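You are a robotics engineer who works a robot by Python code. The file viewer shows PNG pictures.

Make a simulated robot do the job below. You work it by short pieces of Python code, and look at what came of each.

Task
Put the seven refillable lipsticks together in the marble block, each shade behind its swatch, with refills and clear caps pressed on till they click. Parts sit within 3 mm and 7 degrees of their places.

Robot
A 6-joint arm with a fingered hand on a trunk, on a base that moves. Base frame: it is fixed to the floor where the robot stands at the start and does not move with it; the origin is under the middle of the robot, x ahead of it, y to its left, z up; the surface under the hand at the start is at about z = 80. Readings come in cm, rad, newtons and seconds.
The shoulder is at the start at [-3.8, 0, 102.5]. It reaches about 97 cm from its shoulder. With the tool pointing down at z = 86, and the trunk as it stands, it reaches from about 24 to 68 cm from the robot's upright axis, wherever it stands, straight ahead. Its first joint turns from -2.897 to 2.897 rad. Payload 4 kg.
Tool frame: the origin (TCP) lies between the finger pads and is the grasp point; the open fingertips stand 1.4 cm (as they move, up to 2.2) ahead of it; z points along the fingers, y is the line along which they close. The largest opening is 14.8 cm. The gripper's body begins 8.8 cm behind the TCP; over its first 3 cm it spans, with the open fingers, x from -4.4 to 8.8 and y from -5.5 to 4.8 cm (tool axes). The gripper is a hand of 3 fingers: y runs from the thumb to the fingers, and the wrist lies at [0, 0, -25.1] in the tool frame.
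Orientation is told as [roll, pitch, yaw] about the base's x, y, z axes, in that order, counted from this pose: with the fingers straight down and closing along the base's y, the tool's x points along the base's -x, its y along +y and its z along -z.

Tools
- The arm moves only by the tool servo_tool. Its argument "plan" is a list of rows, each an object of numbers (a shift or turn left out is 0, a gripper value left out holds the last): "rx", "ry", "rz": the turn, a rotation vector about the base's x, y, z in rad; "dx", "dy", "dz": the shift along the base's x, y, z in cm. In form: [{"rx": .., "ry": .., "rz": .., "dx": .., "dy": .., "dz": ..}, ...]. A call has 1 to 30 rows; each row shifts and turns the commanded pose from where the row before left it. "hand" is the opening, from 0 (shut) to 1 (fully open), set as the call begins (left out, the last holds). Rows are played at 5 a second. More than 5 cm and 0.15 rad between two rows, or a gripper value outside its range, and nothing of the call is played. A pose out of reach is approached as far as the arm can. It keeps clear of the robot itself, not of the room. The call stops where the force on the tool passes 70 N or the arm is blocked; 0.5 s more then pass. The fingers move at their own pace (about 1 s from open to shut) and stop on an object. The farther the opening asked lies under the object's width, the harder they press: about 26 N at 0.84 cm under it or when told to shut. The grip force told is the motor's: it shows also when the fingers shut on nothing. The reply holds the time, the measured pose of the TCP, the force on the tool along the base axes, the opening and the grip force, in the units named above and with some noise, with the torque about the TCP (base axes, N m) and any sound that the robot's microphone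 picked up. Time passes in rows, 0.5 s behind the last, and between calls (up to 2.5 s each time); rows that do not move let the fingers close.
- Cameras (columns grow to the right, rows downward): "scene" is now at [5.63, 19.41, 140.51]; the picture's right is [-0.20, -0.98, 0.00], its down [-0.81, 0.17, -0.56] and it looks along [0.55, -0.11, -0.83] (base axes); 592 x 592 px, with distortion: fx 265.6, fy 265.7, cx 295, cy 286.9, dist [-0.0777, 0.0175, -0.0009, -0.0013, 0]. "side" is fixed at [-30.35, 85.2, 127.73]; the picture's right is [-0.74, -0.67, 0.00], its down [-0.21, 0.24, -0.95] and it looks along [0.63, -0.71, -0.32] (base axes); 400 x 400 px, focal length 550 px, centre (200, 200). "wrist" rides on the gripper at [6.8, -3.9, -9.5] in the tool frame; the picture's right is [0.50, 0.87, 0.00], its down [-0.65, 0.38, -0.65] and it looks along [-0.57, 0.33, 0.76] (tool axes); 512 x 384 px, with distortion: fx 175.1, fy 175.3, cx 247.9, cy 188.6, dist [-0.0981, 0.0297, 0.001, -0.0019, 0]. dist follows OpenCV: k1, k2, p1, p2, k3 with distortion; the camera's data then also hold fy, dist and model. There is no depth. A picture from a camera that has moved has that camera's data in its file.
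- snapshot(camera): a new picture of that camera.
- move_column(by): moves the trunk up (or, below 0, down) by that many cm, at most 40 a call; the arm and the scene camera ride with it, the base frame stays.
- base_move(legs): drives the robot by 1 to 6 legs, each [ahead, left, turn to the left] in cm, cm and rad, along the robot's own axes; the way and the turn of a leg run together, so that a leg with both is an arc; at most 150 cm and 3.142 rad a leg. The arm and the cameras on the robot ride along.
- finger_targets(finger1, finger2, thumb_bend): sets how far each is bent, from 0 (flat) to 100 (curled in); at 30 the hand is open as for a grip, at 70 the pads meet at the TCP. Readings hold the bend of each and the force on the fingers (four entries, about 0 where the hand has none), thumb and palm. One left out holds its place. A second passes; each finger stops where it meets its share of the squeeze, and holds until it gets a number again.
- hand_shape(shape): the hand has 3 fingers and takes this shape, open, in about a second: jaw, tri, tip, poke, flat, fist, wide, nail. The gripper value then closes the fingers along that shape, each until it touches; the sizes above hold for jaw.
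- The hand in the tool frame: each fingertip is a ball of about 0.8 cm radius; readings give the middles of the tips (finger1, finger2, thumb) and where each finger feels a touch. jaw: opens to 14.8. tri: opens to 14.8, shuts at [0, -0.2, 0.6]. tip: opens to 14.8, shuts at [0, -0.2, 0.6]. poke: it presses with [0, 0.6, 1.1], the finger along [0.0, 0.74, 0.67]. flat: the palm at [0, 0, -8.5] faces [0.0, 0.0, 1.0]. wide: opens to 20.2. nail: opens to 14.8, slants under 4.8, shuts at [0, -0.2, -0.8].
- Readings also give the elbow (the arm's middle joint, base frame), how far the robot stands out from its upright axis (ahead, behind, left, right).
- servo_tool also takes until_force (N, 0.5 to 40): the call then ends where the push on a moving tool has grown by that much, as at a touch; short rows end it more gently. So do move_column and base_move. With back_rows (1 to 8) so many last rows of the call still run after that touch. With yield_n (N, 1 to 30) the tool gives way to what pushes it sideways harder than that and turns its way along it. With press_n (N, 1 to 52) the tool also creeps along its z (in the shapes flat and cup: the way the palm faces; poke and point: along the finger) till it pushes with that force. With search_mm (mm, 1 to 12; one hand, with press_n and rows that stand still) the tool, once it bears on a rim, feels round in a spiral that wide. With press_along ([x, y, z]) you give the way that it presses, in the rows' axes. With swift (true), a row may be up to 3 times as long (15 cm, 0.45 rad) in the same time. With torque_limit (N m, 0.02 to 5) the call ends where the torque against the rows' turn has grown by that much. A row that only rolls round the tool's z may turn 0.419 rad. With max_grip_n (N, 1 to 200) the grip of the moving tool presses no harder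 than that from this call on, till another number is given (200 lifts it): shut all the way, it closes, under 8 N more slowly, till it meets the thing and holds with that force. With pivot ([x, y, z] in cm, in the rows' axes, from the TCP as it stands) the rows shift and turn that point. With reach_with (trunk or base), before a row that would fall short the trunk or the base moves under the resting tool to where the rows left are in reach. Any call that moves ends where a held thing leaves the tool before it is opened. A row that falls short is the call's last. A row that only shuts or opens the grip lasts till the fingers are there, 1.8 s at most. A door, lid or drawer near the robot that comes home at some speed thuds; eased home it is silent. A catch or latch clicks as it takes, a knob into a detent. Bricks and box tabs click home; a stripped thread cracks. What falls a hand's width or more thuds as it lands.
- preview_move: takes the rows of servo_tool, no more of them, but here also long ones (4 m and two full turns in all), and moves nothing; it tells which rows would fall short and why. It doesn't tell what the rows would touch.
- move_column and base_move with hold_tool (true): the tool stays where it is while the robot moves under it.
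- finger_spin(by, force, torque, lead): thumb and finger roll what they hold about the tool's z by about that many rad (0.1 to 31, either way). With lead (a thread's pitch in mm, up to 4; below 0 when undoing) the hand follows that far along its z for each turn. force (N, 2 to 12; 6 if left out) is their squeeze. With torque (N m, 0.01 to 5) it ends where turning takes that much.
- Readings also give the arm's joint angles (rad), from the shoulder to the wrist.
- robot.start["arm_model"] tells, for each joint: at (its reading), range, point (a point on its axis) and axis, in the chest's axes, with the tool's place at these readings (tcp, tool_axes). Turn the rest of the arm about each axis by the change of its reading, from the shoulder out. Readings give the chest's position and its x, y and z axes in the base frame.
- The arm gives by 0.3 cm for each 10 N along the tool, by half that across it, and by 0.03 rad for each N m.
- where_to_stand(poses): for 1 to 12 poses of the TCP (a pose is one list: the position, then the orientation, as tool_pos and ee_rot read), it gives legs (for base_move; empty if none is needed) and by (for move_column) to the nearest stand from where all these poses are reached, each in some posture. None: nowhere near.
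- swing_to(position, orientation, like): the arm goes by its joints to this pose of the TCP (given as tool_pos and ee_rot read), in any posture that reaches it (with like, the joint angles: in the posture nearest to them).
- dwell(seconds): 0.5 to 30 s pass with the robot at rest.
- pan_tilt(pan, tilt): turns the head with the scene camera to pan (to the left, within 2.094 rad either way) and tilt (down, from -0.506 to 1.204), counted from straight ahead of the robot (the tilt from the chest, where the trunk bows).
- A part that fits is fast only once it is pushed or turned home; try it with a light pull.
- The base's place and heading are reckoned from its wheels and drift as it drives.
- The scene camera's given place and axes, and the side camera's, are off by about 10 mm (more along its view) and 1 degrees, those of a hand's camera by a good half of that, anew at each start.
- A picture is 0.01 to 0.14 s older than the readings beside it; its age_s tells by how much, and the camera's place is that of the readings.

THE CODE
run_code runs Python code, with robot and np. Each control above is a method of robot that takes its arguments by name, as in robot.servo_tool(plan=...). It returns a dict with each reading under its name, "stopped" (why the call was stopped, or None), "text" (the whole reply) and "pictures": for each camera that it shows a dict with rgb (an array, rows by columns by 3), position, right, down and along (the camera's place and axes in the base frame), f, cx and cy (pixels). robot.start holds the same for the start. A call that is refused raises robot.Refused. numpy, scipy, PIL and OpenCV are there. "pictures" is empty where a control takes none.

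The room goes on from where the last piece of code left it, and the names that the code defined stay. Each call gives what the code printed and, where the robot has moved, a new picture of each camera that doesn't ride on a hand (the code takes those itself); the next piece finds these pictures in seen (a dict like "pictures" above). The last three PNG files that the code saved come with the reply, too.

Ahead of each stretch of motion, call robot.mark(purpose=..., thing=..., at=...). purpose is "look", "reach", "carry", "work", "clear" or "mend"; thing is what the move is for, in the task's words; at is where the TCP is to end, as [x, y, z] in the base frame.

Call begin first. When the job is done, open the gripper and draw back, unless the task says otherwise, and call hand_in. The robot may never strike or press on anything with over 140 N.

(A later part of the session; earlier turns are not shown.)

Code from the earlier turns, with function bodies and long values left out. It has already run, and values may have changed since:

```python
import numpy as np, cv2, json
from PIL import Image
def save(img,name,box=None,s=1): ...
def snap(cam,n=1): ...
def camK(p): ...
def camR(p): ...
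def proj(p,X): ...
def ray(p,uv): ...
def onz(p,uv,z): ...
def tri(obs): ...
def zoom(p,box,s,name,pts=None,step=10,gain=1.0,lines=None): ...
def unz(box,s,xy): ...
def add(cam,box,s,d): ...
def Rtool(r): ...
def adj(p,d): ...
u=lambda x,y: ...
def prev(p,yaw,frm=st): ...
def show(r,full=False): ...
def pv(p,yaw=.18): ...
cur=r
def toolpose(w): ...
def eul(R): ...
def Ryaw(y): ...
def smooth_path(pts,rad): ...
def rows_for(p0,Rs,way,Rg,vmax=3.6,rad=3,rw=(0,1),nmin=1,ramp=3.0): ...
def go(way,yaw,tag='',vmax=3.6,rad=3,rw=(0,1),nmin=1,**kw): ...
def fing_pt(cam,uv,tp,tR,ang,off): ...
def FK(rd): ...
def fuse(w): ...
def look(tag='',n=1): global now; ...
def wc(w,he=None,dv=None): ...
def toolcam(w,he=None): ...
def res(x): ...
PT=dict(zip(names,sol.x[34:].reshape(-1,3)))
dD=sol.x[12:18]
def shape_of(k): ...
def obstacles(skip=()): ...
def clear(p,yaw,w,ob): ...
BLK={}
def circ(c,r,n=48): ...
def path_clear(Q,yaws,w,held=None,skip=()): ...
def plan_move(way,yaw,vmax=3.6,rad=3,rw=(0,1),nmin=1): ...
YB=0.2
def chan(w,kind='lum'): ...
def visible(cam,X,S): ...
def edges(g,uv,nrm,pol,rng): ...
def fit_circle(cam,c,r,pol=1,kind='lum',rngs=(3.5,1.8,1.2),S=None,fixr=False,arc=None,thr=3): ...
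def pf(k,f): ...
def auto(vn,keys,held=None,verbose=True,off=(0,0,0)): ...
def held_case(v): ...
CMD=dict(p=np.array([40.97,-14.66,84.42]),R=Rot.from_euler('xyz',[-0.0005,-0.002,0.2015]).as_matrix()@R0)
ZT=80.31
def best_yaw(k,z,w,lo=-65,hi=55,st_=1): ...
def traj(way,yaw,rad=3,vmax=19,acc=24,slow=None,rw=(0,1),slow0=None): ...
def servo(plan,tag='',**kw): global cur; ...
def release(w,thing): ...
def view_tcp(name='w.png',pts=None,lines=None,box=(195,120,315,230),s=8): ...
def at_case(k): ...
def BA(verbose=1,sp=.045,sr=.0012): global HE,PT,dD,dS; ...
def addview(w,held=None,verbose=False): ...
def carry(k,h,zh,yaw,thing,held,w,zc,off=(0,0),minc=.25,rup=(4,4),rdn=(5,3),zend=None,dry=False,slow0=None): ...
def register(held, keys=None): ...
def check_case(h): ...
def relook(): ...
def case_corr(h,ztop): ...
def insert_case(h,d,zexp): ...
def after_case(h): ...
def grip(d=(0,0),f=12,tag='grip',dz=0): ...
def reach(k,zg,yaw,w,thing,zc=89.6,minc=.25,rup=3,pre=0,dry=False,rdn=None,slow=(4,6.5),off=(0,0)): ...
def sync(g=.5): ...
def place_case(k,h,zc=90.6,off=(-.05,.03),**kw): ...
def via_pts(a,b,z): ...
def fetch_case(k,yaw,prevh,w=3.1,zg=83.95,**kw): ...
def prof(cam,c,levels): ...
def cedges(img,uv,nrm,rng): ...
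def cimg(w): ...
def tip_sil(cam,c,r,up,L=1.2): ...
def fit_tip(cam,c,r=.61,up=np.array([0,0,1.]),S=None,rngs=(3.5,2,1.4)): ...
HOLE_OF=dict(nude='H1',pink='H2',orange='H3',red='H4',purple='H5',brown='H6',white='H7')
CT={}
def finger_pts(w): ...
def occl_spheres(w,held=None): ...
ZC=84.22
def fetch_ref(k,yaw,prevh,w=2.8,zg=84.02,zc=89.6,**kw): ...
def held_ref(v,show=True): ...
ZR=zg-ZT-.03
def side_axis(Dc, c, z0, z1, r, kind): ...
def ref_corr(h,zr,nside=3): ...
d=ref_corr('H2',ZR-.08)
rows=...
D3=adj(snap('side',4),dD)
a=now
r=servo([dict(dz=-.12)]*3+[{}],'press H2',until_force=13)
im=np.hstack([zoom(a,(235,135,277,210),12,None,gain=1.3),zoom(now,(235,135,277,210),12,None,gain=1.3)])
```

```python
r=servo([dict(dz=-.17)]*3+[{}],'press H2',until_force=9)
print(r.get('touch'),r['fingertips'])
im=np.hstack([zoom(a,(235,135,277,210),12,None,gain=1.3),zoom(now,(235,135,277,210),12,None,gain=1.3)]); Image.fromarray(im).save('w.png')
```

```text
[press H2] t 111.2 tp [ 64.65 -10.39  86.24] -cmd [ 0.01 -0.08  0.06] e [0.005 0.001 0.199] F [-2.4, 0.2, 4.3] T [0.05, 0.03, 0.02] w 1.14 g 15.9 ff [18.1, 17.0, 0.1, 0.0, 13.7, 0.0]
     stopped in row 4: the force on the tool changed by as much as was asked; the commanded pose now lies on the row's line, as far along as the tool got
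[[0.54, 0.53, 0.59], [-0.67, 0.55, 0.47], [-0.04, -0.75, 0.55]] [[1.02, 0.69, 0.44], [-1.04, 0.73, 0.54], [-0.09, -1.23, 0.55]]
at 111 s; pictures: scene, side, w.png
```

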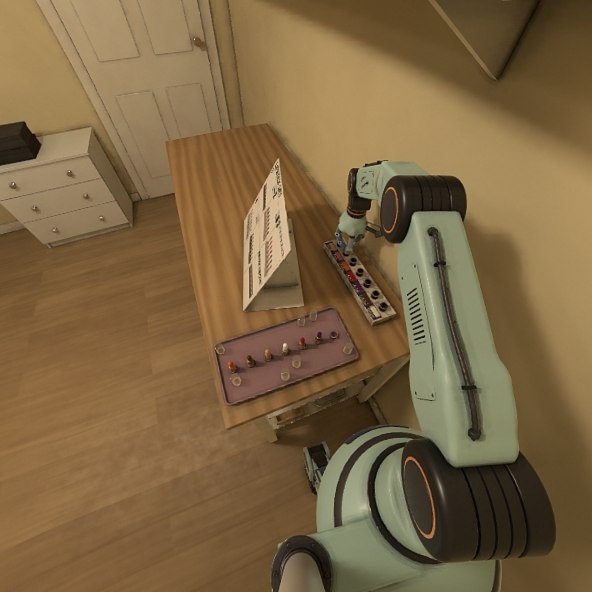

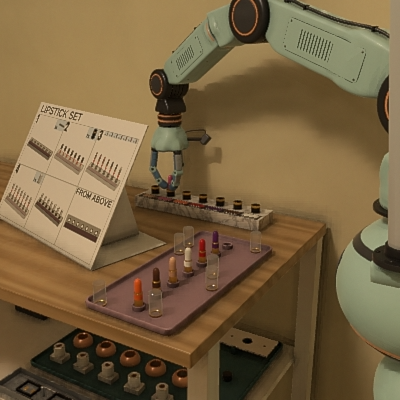

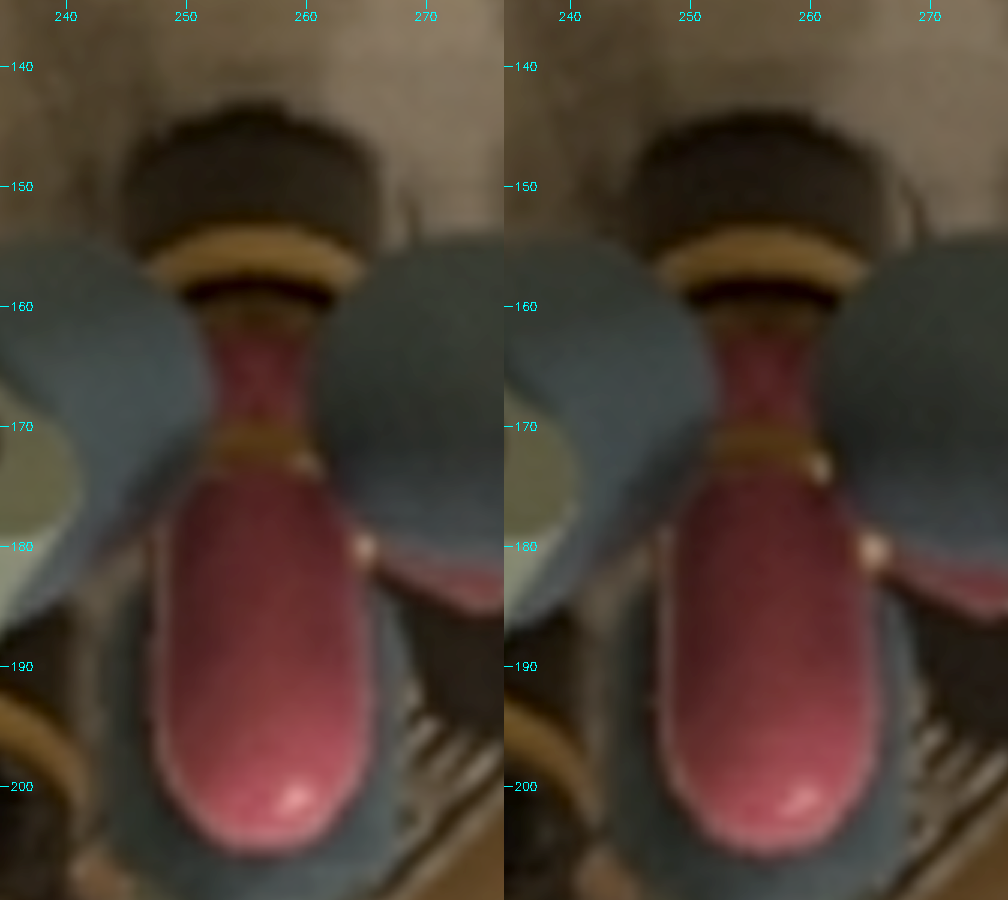

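```python
RSH=[(1.03,ZC),(.75,85.55),(.62,87.98)]
RSEAT={}; RT={}
def after_ref(k):
    h=HOLE_OF[k]; release(2.8,k+' refill'); assert cur['grip_width']>2.3
    BLK[h]=RSH; RSEAT[h]=now; sync(.6)
    f=fit_tip(wc(now),[*CT[h][:2],87.35],.61,rngs=(3.5,2,1.4))
    if f: RT[h]=f['c']; print('   seated tip - CT',(f['c']-CT[h])[:2].round(2),f['n'])
    view_tcp('w2.png',box=(205,125,305,225),s=8)
def fetch_ref(k,yaw,w=2.8,zg=84.02,zc=91.8,**kw):
    reach(k,zg,yaw,w,k+' refill',zc=zc,rup=2.0,rdn=(6,4),**kw)
    f=fit_tip(wc(now),PT[k],.6,rngs=(3.5,2,1.4)); d=f['c'][:2]-now['tp'][:2]
    print('tip - tool',d.round(3),'r',round(f['r'],3),'n',f['n'],'rms',round(f['rms'],2))
    view_tcp('w0.png',pts=f['e'],box=(205,125,305,225),s=8)
    assert np.hypot(*d)<.35 and f['n']>=25
    return d
def bring_ref(k,d,zc=92.4):
    global ZR
    h=HOLE_OF[k]; sync(.5); dz=float(np.clip(84.02-CMD['p'][2],-.15,.15)); dz=dz if abs(dz)>.06 else 0
    grip(d*.85,f=16,dz=dz); ZR=(now['tp'][2]+CMD['p'][2])/2-ZT-.07
    off=CT[h][:2]-PT[h][:2]-[.04,.08]
    carry(k,h,ZC+.75+ZR,YB,k+' refill',(.75,ZR),1.2,zc,off=off,zend=86.25,rup=(5,5),rdn=(5,2.2),slow0=(1.2,5))
    sync(.4); d=ref_corr(h,ZR); print('corr',d.round(3)); return d
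def seat_ref(k,d):
    h=HOLE_OF[k]; assert np.hypot(*d)<.35; zexp=ZC-1.6+ZR
    rows=[dict(dx=float(d[0]*.7),dy=float(d[1]*.7),dz=-.2),dict(dx=float(d[0]*.3),dy=float(d[1]*.3),dz=-.25)]+[dict(dz=-.28)]*6+[dict(dz=-.25)]*5
    robot.mark(purpose='work',thing=k+' refill',at=[float(CT[h][0]),float(CT[h][1]),float(zexp)])
    r=servo(rows,'into '+h,until_force=7); print('   depth vs expected',round(now['tp'][2]-zexp,2))
    return 'snap' in r['text'] and abs(now['tp'][2]-zexp)<.25
after_ref('pink')
d=fetch_ref('purple',YB)
d=bring_ref('purple',d)
```

```text
[release] t 112.6 tp [ 64.69 -10.4   86.23] -cmd [ 0.04 -0.1   0.05] e [0.005 0.001 0.199] F [0.6, -0.1, 1.1] T [0.01, -0.02, 0.0] w 2.88 g 0.1 ff [0.1, 0.1, 0.1, 0.0, 0.0, 0.0]
     mean force: [-0.36, 0.21, 0.72]
   seated tip - CT [ 0.07 -0.11] 35
20 rows (np.float64(0.3), 'H2', array([ 64.7, -10.4,  86.2])) card 4.9
[at purple] t 116.9 tp [35.1   6.97 83.86] -cmd [ 0.02  0.14 -0.16] e [ 0.001 -0.002  0.198] F [1.3, -0.1, 0.2] T [0.0, -0.02, -0.01] w 2.95 g 0.0 ff [0.0, 0.0, 0.0, 0.0, 0.1, 0.1]
tip - tool [ 0.06  -0.092] r 0.609 n 37 rms 0.18
[grip] t 118.0 tp [35.12  6.79 84.  ] -cmd [-0.02 -0.04 -0.02] e [ 0.001 -0.002  0.197] F [-0.1, 0.1, 0.2] T [0.01, 0.02, 0.02] w 1.15 g 15.7 ff [1.6, 1.6, 0.0, 0.0, 1.0, 0.0]
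     mean force: [-0.11, -0.04, 0.41]
    touch [[0.5, 0.3, 0.62], [-0.71, 0.4, 0.61], [-0.04, -0.76, 0.65]]
16 rows ((np.float64(2.34), 'K6', array([35.1,  6.8, 84. ])), (np.float64(3.07), 'H6', array([ 50.3, -13. ,  88.6])), np.float64(6.2))
[over H5] t 121.7 tp [ 50.31 -12.93  88.5 ] -cmd [ 0.02  0.07 -0.1 ] e [ 0.001 -0.003  0.198] F [-0.3, 0.8, -0.6] T [-0.01, 0.01, 0.03] w 1.25 g 16.0 ff [13.4, 13.7, 0.0, 0.0, 13.3, 0.0]
foot [-0.09 -0.03] 24 tip [-0.21  0.07] case-CT [-0.02 -0.1 ] 29 wrist d [-0.102 -0.083] side extra 0.01 (r 0.7 1.05 )
corr [-0.106 -0.086]
at 122 s; pictures: scene, side, w2.png, w0.png, w.png
```

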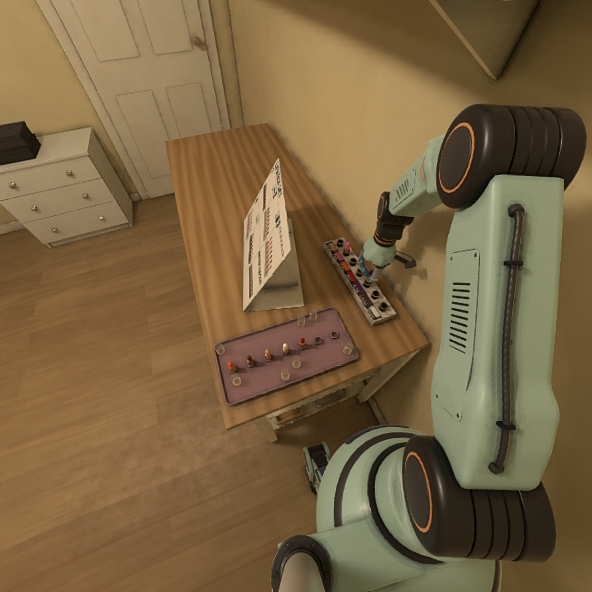

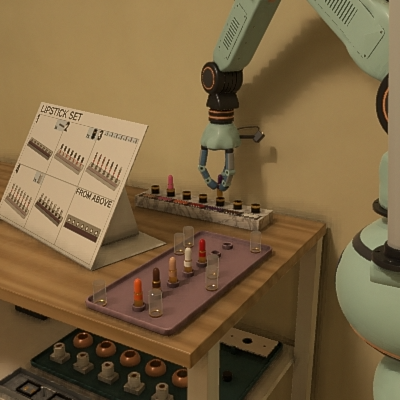

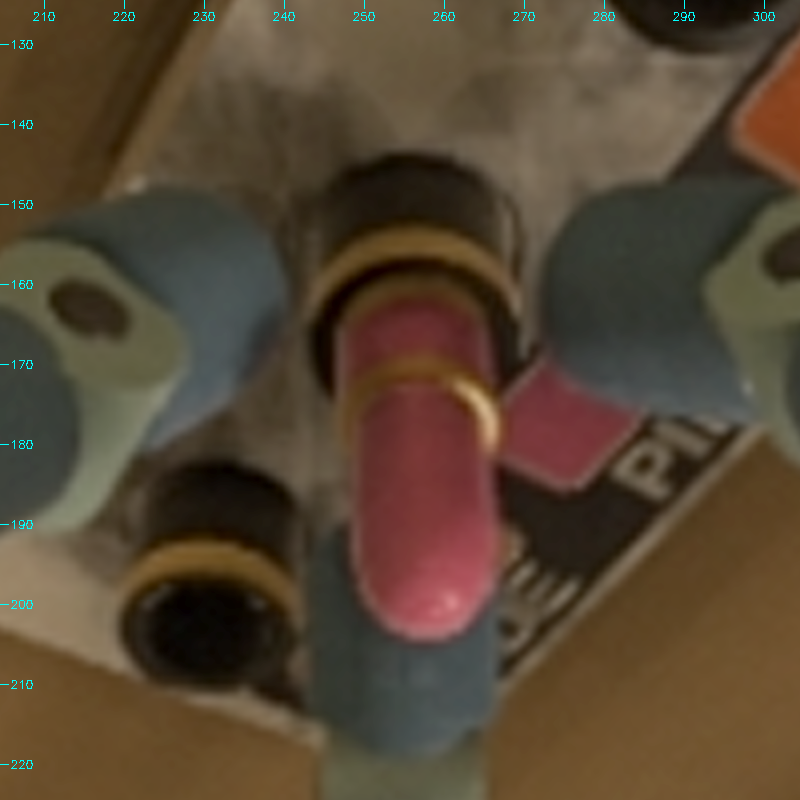

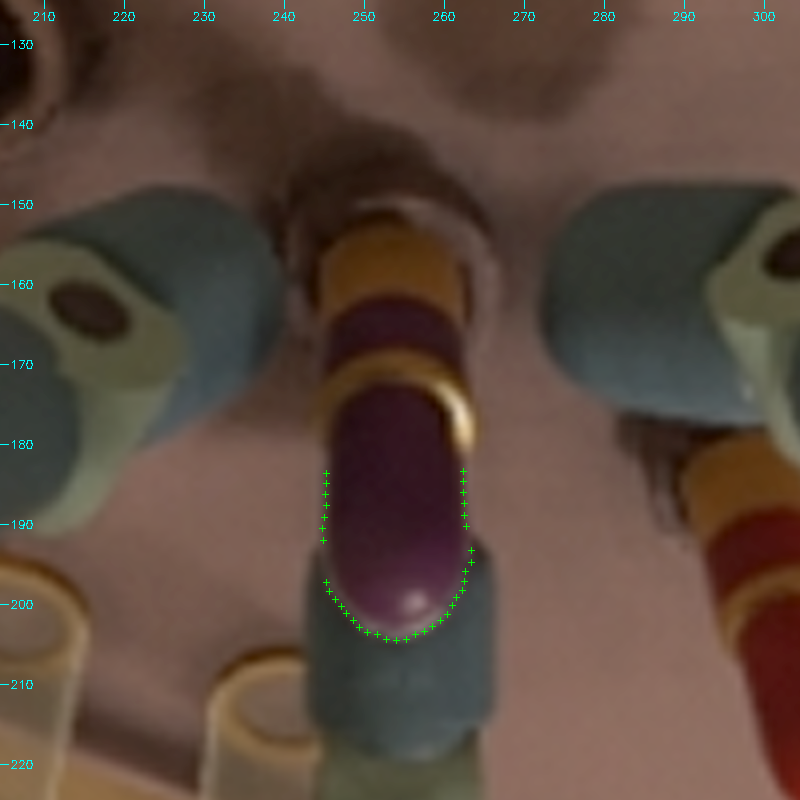

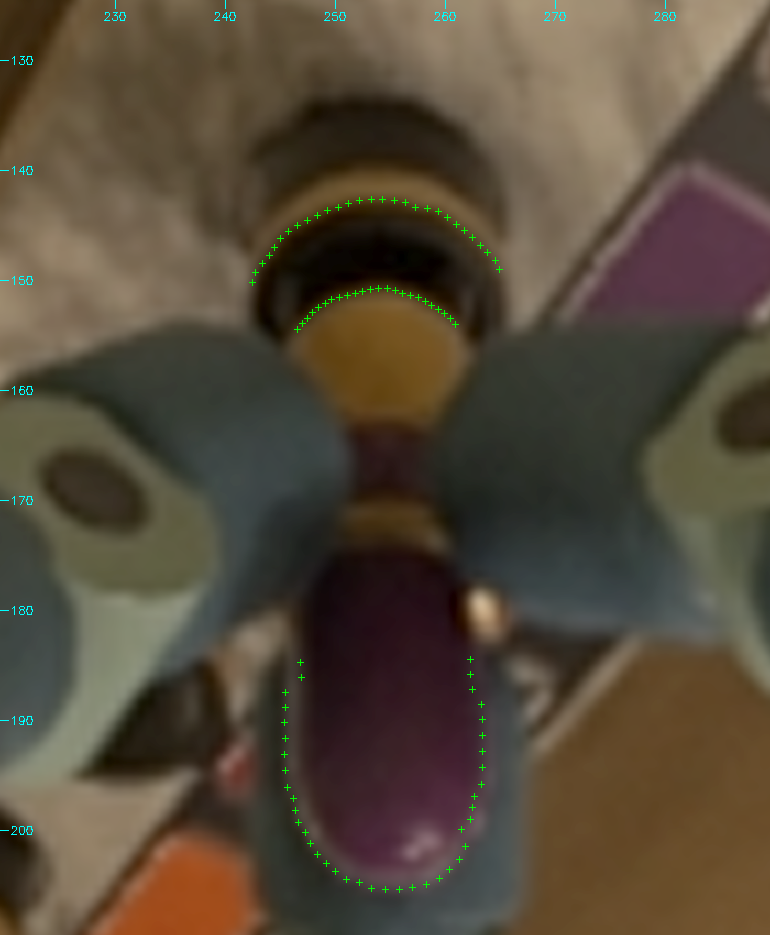

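```python
ok=seat_ref('purple',d); assert ok
after_ref('purple')
d=fetch_ref('red',np.deg2rad(35))
d=bring_ref('red',d)
```

```text
[into H5] t 124.5 tp [ 50.23 -13.13  86.14] -cmd [ 0.04 -0.07  0.02] e [ 0.001 -0.002  0.197] F [0.5, 1.3, 1.3] T [0.01, 0.01, 0.01] w 1.26 g 16.5 ff [14.2, 15.5, 0.0, 0.0, 13.8, 0.0]
     heard: snap | stopped in row 12: the force on the tool changed by as much as was asked; the commanded pose now lies on the row's line, as far along as the tool got
   depth vs expected -0.11
[release] t 125.7 tp [ 50.19 -13.19  86.07] -cmd [ 0.   -0.13 -0.04] e [ 0.001 -0.003  0.198] F [-0.3, -0.3, -0.3] T [-0.05, 0.02, 0.0] w 2.81 g 0.1 ff [0.0, 0.1, 0.0, 0.0, 0.1, 0.0]
     mean force: [0.13, 0.53, 1.12]
   seated tip - CT [ 0.13 -0.04] 28
18 rows (np.float64(0.26), 'H5', array([ 50.2, -13.1,  86.1])) card 4.9
[at red] t 129.5 tp [34.26 11.68 84.05] -cmd [ 0.02 -0.08  0.03] e [-0.     0.004  0.611] F [0.1, 0.3, 0.2] T [-0.02, 0.0, 0.01] w 2.77 g 0.0 ff [0.0, 0.0, 0.0, 0.1, 0.1, 0.0]
tip - tool [0.073 0.106] r 0.604 n 40 rms 0.23
[grip] t 130.6 tp [34.37 11.79 84.09] -cmd [ 0.06 -0.02  0.05] e [-0.     0.003  0.611] F [-0.2, -0.2, 0.9] T [-0.02, -0.01, -0.03] w 1.01 g 15.9 ff [4.0, 4.4, 0.0, 0.0, 3.9, 0.1]
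     mean force: [0.41, 0.22, 0.04]
    touch [[0.63, 0.5, 0.61], [-0.62, 0.33, 0.62], [0.02, -0.64, 0.57]]
18 rows ((np.float64(1.3), 'white', array([34.3, 11.8, 84. ])), (np.float64(2.62), 'H5', array([ 53. , -10.1,  92.2])), np.float64(5.1))
[over H4] t 134.6 tp [ 55.   -11.91  88.71] -cmd [-0.06  0.08  0.06] e [ 0.002 -0.005  0.2  ] F [0.1, -0.5, -0.4] T [0.02, -0.01, 0.0] w 1.17 g 16.4 ff [15.5, 13.8, 0.1, 0.1, 13.3, 0.1]
foot [ 0.05 -0.02] 24 tip [-0.03  0.25] case-CT [-0.02 -0.11] 29 wrist d [ 0.107 -0.096] side extra 0.009 (r 0.72 0.99 )
corr [ 0.103 -0.099]
at 135 s; pictures: scene, side, w2.png, w0.png, w.png
```

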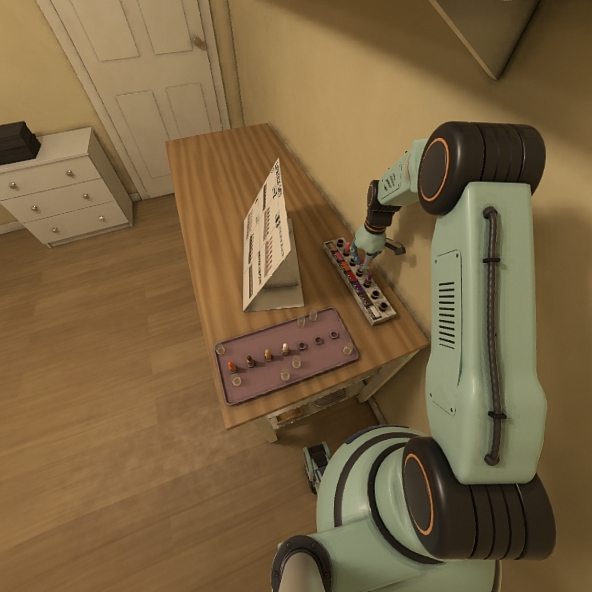

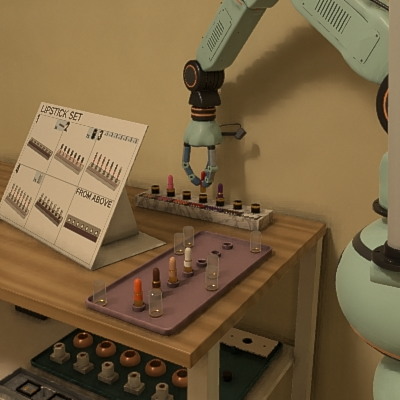

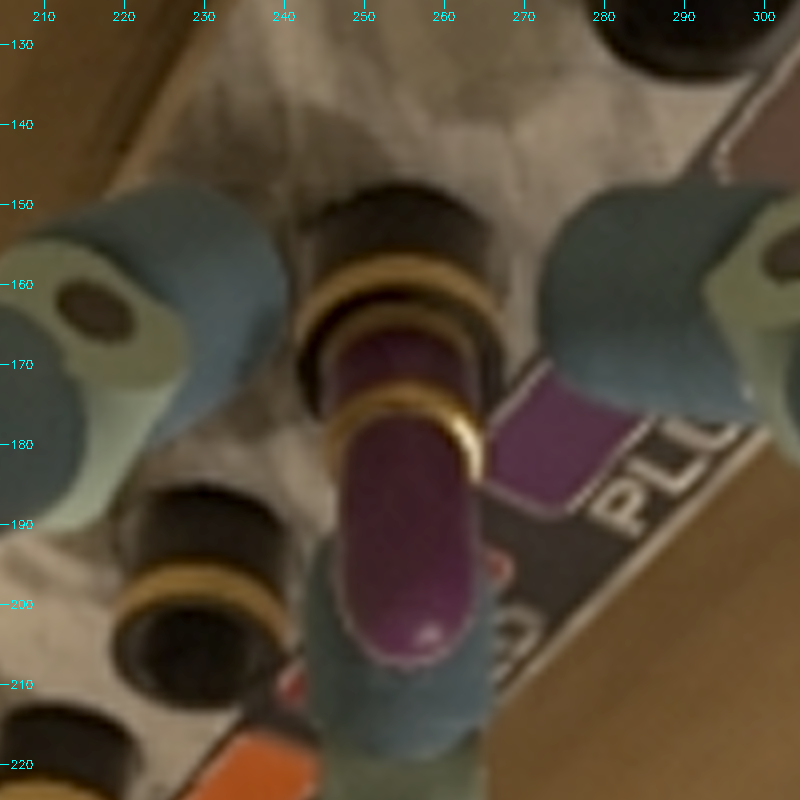

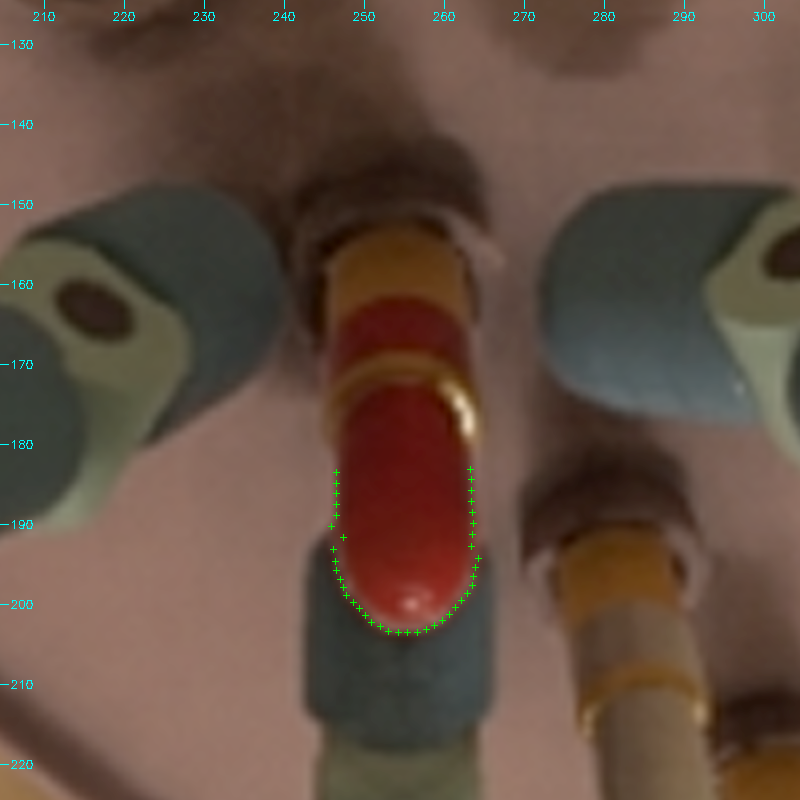

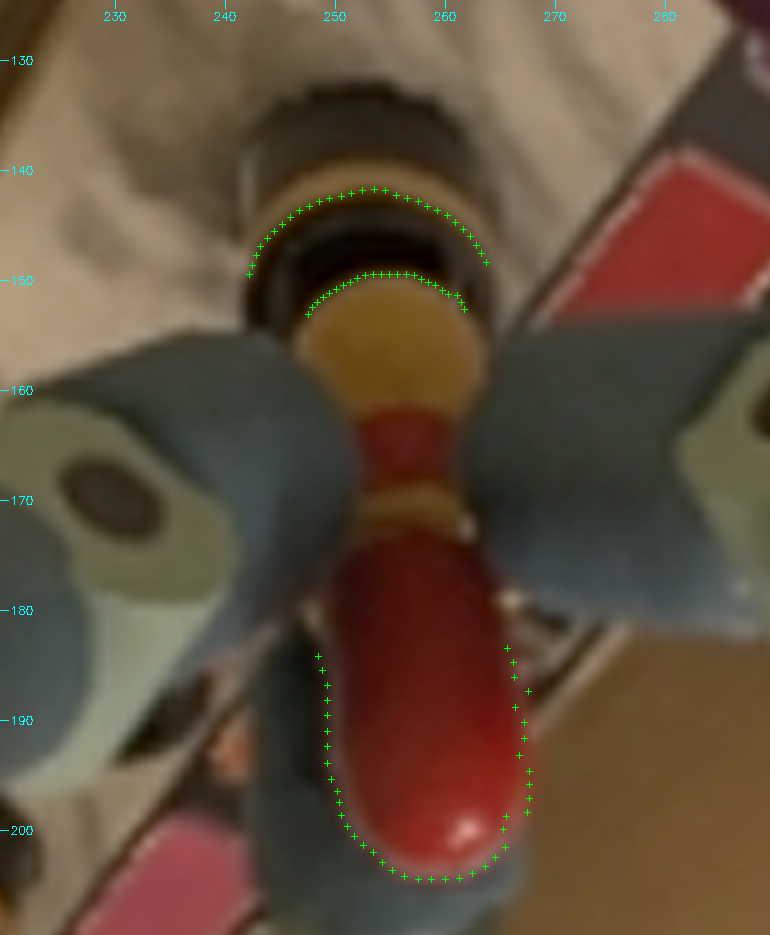

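```python
ok=seat_ref('red',d+np.array([0,-.02])); assert ok
after_ref('red')
d=fetch_ref('white',np.deg2rad(5),minc=.2)
d=bring_ref('white',d)
```

```text
[into H4] t 137.6 tp [ 55.16 -12.17  86.14] -cmd [ 0.02 -0.1   0.04] e [ 0.001 -0.005  0.2  ] F [0.7, -0.1, 2.6] T [0.02, -0.02, 0.01] w 1.22 g 16.1 ff [16.8, 14.7, 0.0, 0.0, 14.5, 0.0]
     heard: snap | stopped in row 13: the force on the tool changed by as much as was asked; the commanded pose now lies on the row's line, as far along as the tool got
   depth vs expected -0.17
[release] t 138.6 tp [ 55.02 -12.13  86.06] -cmd [-0.12 -0.05 -0.04] e [ 0.001 -0.005  0.2  ] F [-0.6, -0.1, -0.2] T [0.05, 0.03, 0.03] w 3.02 g 0.0 ff [0.0, 0.1, 0.0, 0.1, 0.0, 0.0]
     mean force: [0.43, -0.22, 1.58]
   seated tip - CT [ 0.06 -0.18] 32
20 rows (np.float64(0.46), 'H4', array([ 55.1, -12.1,  86.5])) card 4.3
[at white] t 142.9 tp [33.44 16.7  84.06] -cmd [-0.02  0.02  0.04] e [-0.002  0.001  0.091] F [0.9, 0.1, 0.4] T [0.0, 0.01, -0.01] w 3.08 g 0.1 ff [0.0, 0.0, 0.0, 0.0, 0.1, 0.1]
tip - tool [ 0.071 -0.01 ] r 0.599 n 37 rms 0.27
[grip] t 144.2 tp [33.44 16.7  84.07] -cmd [-0.01  0.01  0.03] e [-0.002  0.001  0.091] F [1.0, -0.2, 0.5] T [0.0, 0.01, -0.02] w 1.18 g 16.1 ff [8.2, 8.7, 0.1, 0.0, 8.5, 0.0]
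     mean force: [-0.06, -0.1, 0.43]
    touch [[0.68, 0.38, 0.52], [-0.55, 0.32, 0.64], [-0.01, -0.66, 0.46]]
18 rows ((np.float64(1.77), 'K3', array([33.4, 16.7, 84. ])), (np.float64(2.8), 'K3', array([33.5, 16.5, 88.5])), np.float64(6.8))
[over H7] t 148.2 tp [ 40.99 -14.66  88.7 ] -cmd [0.07 0.09 0.05] e [0.001 0.006 0.199] F [-0.2, 0.3, 0.4] T [-0.04, 0.02, -0.01] w 1.16 g 16.4 ff [13.6, 14.9, 0.1, 0.0, 14.1, 0.0]
foot [ 0.07 -0.06] 24 tip [0.03 0.02] case-CT [ 0.01 -0.12] 29 wrist d [ 0.065 -0.067] side extra -0.021 (r 0.7 1.05 )
corr [ 0.074 -0.06 ]
at 148 s; pictures: scene, side, w2.png, w0.png, w.png
```

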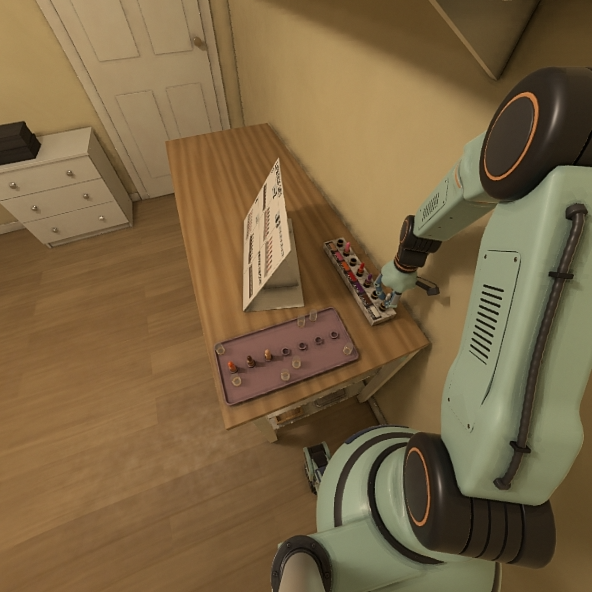

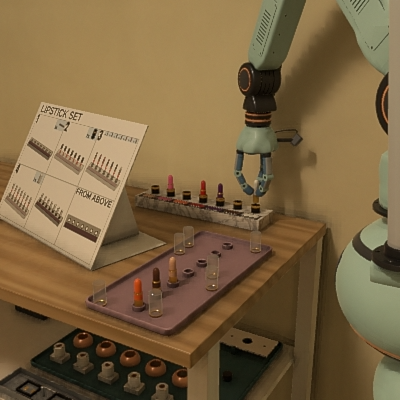

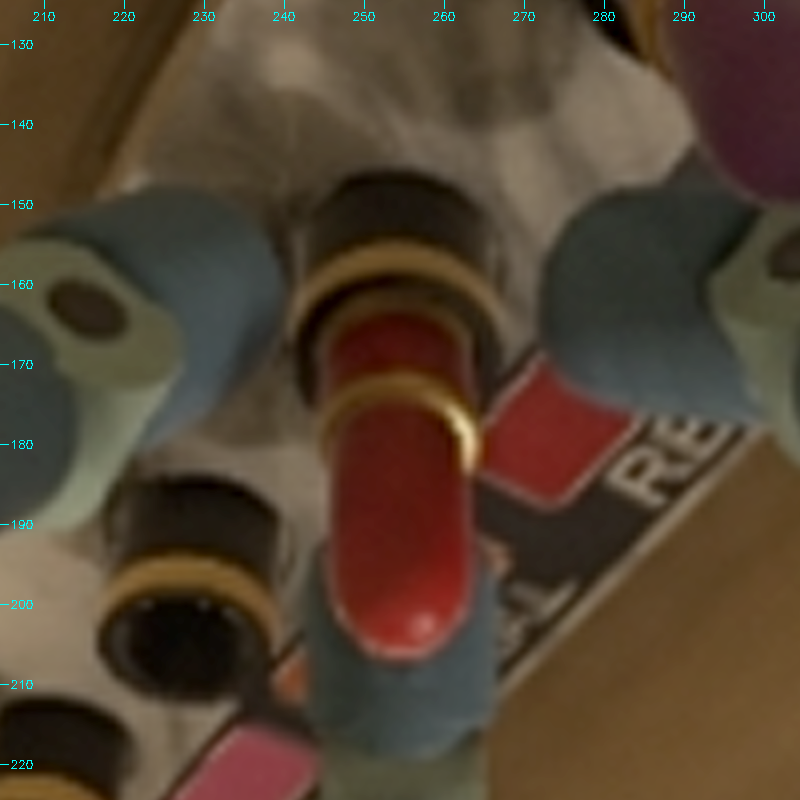

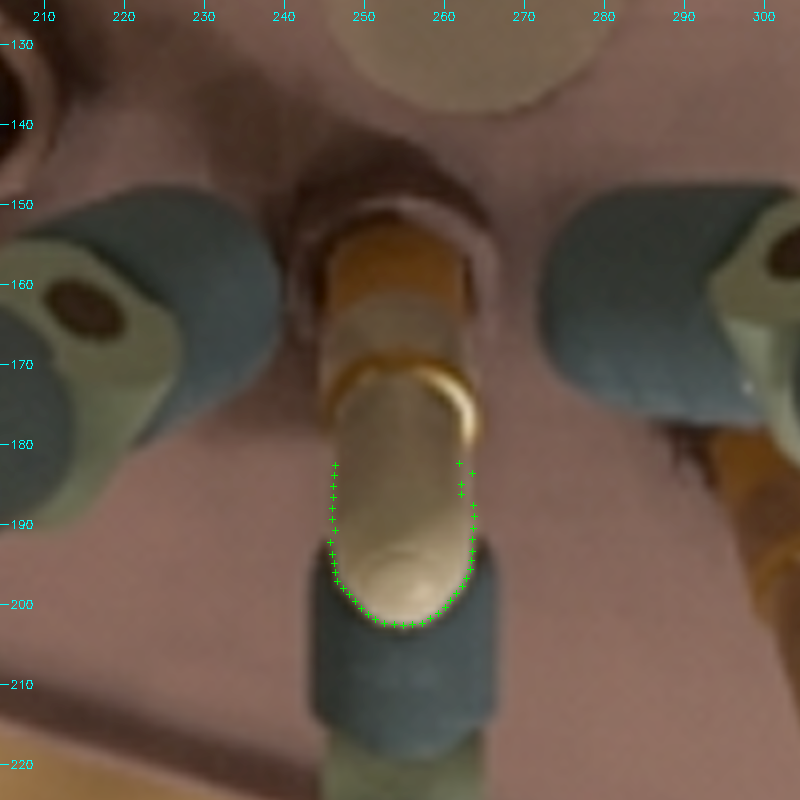

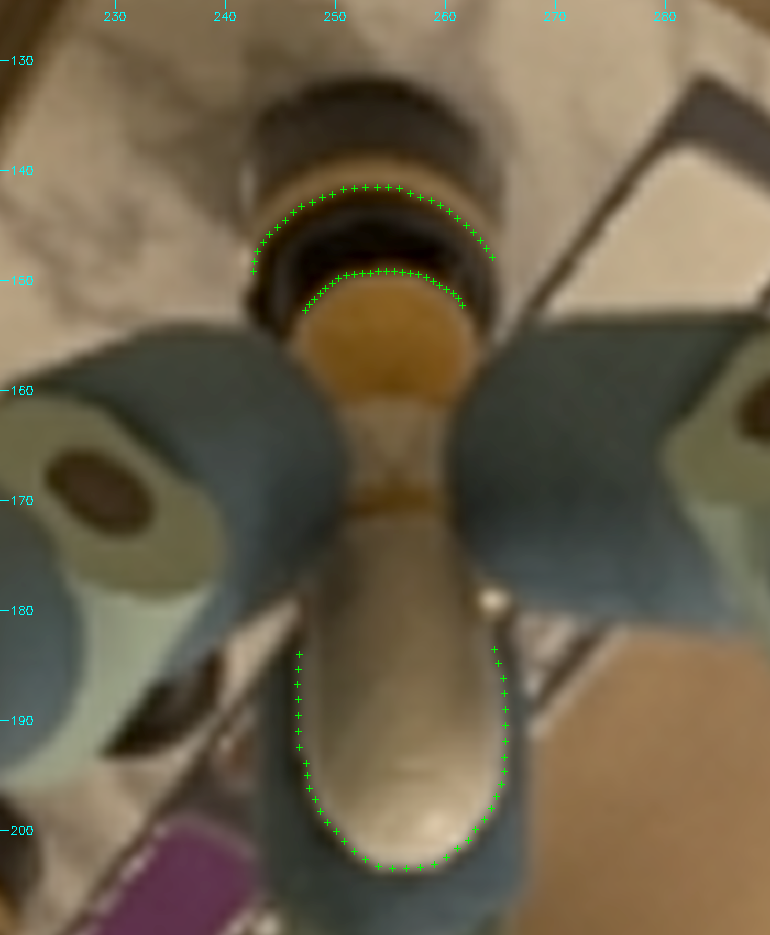

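```python
def seat_ref(k,d):
    h=HOLE_OF[k]; assert np.hypot(*d)<.35; zexp=ZC-1.68+ZR
    rows=[dict(dx=float(d[0]*.7),dy=float(d[1]*.7),dz=-.2),dict(dx=float(d[0]*.3),dy=float(d[1]*.3),dz=-.25)]+[dict(dz=-.28)]*6+[dict(dz=-.25)]*7
    robot.mark(purpose='work',thing=k+' refill',at=[float(CT[h][0]),float(CT[h][1]),float(zexp)])
    r=servo(rows,'into '+h,until_force=7); print('   depth vs expected',round(now['tp'][2]-zexp,2))
    return 'snap' in r['text'] and abs(now['tp'][2]-zexp)<.25
ok=seat_ref('white',d); assert ok
after_ref('white')
d=fetch_ref('nude',YB,minc=.2)
d=bring_ref('nude',d)
```

```text
[into H7] t 151.1 tp [ 41.1  -14.82  86.28] -cmd [ 0.07 -0.05  0.03] e [0.    0.004 0.201] F [-1.4, 0.8, 2.2] T [0.02, 0.03, 0.0] w 1.19 g 16.4 ff [14.8, 15.8, 0.0, 0.0, 15.1, 0.0]
     heard: snap | stopped in row 12: the force on the tool changed by as much as was asked; the commanded pose now lies on the row's line, as far along as the tool got
   depth vs expected 0.07
[release] t 152.1 tp [ 41.1  -14.78  86.19] -cmd [ 0.08 -0.   -0.06] e [0.    0.005 0.2  ] F [-0.1, -0.1, 0.0] T [0.01, 0.0, 0.02] w 2.96 g 0.1 ff [0.0, 0.0, 0.0, 0.0, 0.1, 0.1]
     mean force: [-0.56, 0.0, 1.46]
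   seated tip - CT [ 0.06 -0.09] 41
20 rows (np.float64(0.32), 'H7', array([ 41.1, -14.8,  86.2])) card 6.4
[at nude] t 156.4 tp [32.78 21.59 83.96] -cmd [ 0.16 -0.05 -0.06] e [0.003 0.002 0.201] F [0.1, -0.7, 0.6] T [0.01, 0.0, 0.03] w 2.96 g 0.1 ff [0.0, 0.1, 0.0, 0.0, 0.0, 0.0]
tip - tool [-0.058  0.124] r 0.601 n 38 rms 0.27
[grip] t 157.5 tp [32.66 21.72 83.97] -cmd [ 0.01 -0.   -0.02] e [0.003 0.002 0.202] F [0.6, 0.8, 0.2] T [-0.01, 0.0, -0.02] w 0.94 g 10.7 ff [1.7, 1.8, 0.1, 0.0, 1.8, 0.1]
     mean force: [-0.01, -0.07, 0.33]
    touch [[0.69, 0.48, 0.6], [-0.51, 0.38, 0.62], [0.04, -0.71, 0.68]]
23 rows ((np.float64(1.52), 'H2', array([69.3, -9.3, 88.6])), (np.float64(1.42), 'H2', array([65.5, -7.8, 92.3])), np.float64(3.7))
[over H1] t 162.6 tp [69.32 -9.22 88.45] -cmd [ 0.05  0.1  -0.12] e [-0.002 -0.001  0.201] F [-0.1, 0.1, -0.4] T [0.02, 0.0, -0.02] w 1.27 g 16.3 ff [15.0, 13.1, 0.0, 0.0, 13.2, 0.0]
foot [ 0.03 -0.04] 24 tip [-0.04  0.19] case-CT [-0.14 -0.08] 29 wrist d [-0.137 -0.054] side extra -0.1 (r 0.74 1.03 )
corr [-0.102 -0.018]
at 163 s; pictures: scene, side, w2.png, w0.png, w.png
```

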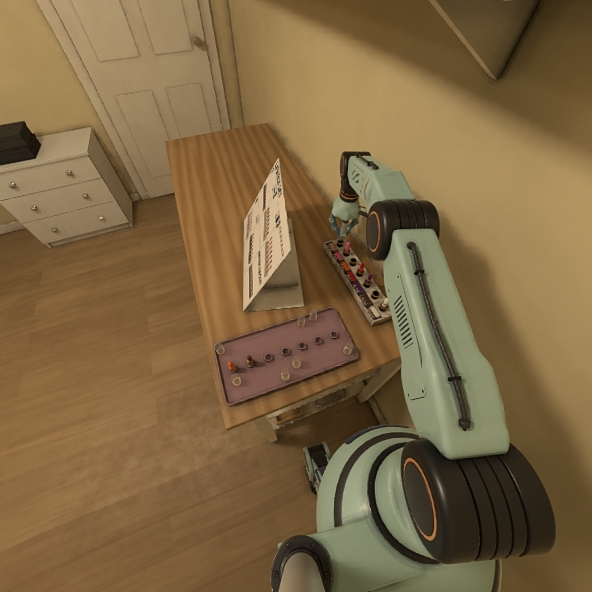

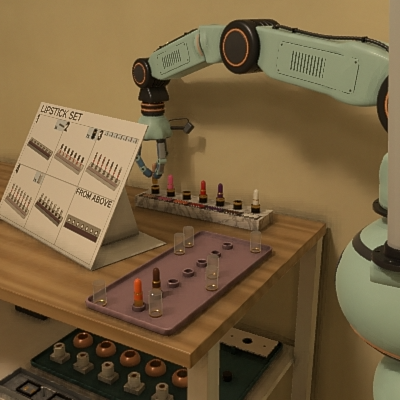

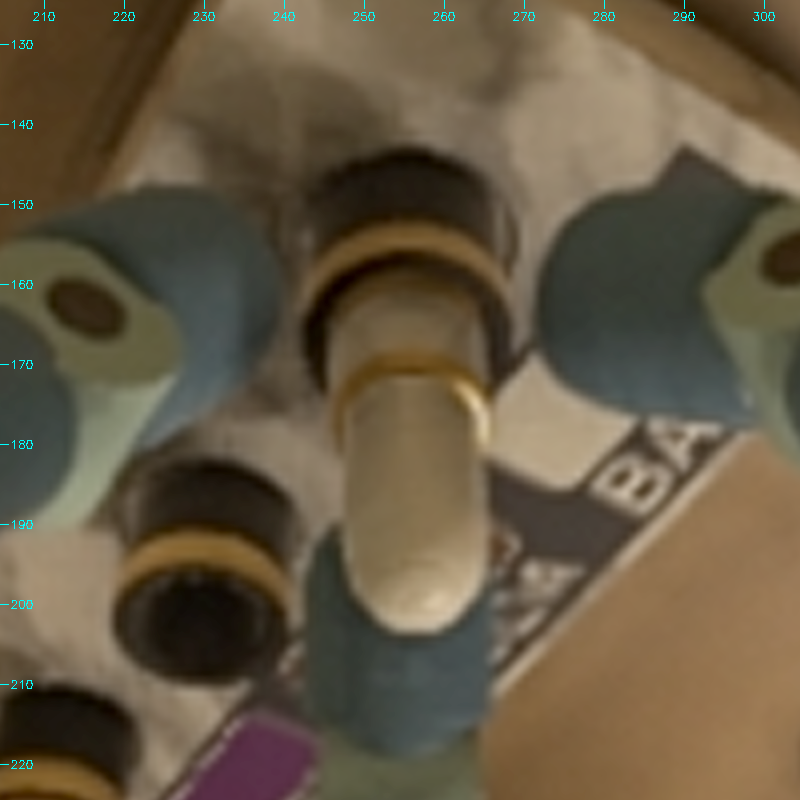

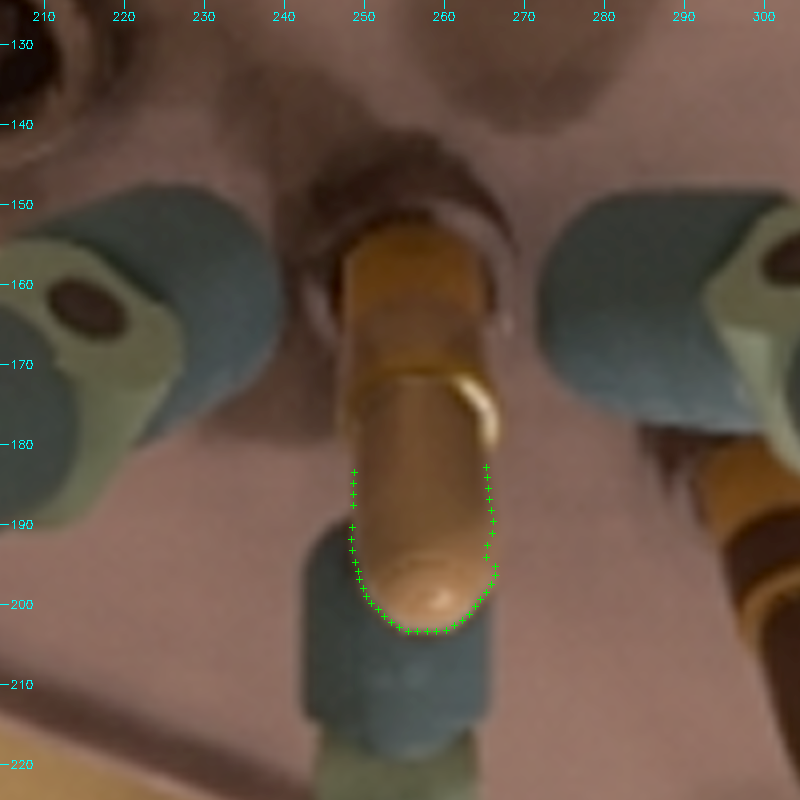

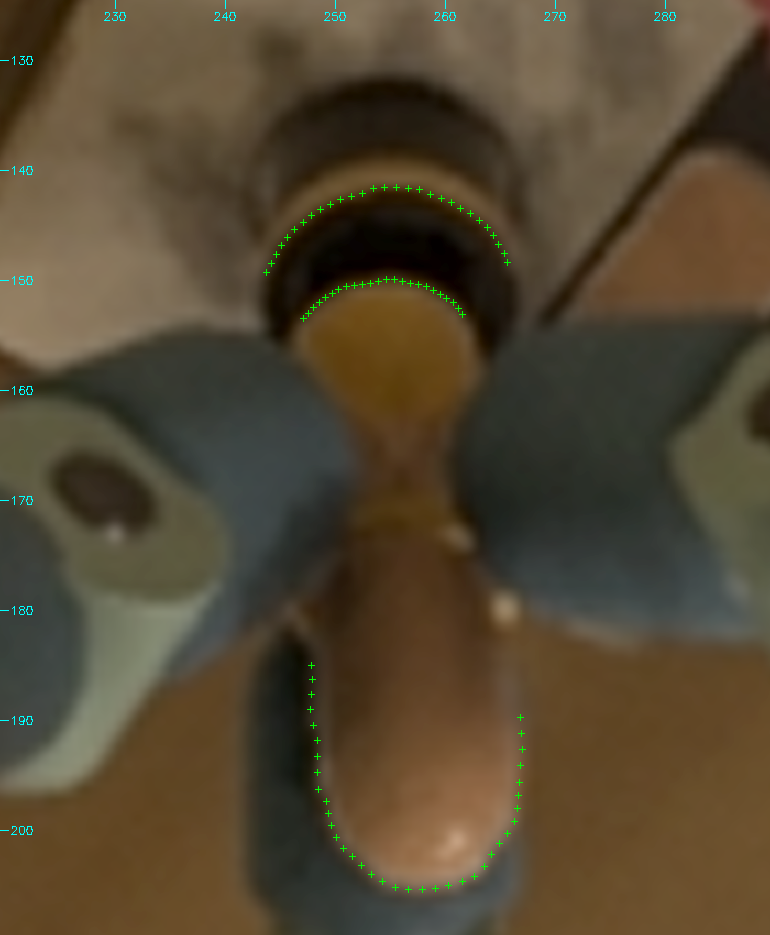

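```python
ok=seat_ref('nude',d); assert ok
after_ref('nude')
d=fetch_ref('brown',np.deg2rad(18),minc=.2)
d=bring_ref('brown',d)
```

```text
[into H1] t 165.7 tp [69.18 -9.28 86.05] -cmd [-0.01  0.01  0.03] e [-0.002 -0.003  0.2  ] F [1.1, -1.0, 1.7] T [0.04, -0.02, -0.02] w 1.33 g 16.2 ff [15.5, 14.4, 0.0, 0.1, 14.7, 0.0]
     heard: snap | stopped in row 13: the force on the tool changed by as much as was asked; the commanded pose now lies on the row's line, as far along as the tool got
   depth vs expected -0.09
[release] t 166.9 tp [69.21 -9.23 86.02] -cmd [ 0.03  0.06 -0.  ] e [-0.002 -0.003  0.201] F [-0.2, 0.8, 0.1] T [-0.03, 0.0, 0.02] w 2.76 g 0.0 ff [0.1, 0.0, 0.0, 0.1, 0.1, 0.1]
     mean force: [0.15, -0.16, 1.26]
   seated tip - CT [-0.07  0.01] 40
25 rows (np.float64(0.42), 'H1', array([69.2, -9.3, 86.5])) card 3.4
[at brown] t 172.2 tp [31.72 26.46 83.89] -cmd [-0.05 -0.03 -0.13] e [-0.004 -0.002  0.317] F [0.2, -0.2, 0.3] T [0.02, -0.01, -0.03] w 2.72 g 0.0 ff [0.0, 0.0, 0.1, 0.0, 0.0, 0.1]
tip - tool [-0.013 -0.065] r 0.58 n 35 rms 0.38
[grip] t 173.6 tp [31.66 26.3  84.1 ] -cmd [-0.07 -0.12  0.08] e [-0.003 -0.003  0.316] F [1.0, 0.1, 0.0] T [0.04, -0.02, 0.01] w 0.87 g 11.5 ff [9.8, 10.7, 0.0, 0.0, 10.5, 0.1]
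     mean force: [0.39, -0.51, 0.31]
    touch [[0.71, 0.58, 0.53], [-0.53, 0.57, 0.53], [-0.01, -0.58, 0.58]]
21 rows ((np.float64(1.44), 'H7', array([ 45.5, -13.9,  88.6])), (np.float64(3.03), 'H7', array([ 45.5, -13.9,  88.6])), np.float64(4.3))
[over H6] t 178.1 tp [ 45.52 -14.02  88.68] -cmd [-0.02 -0.14  0.03] e [ 0.004 -0.003  0.2  ] F [-0.5, 0.2, 0.0] T [-0.02, -0.01, 0.01] w 0.95 g 11.0 ff [10.6, 11.8, 0.0, 0.0, 10.5, 0.0]
foot [0.04 0.14] 24 tip [0.02 0.19] case-CT [ 0.03 -0.16] 27 wrist d [ 0.148 -0.086] side extra 0.023 (r 0.72 1.03 )
corr [ 0.139 -0.093]
at 178 s; pictures: scene, side, w2.png, w0.png, w.png
```

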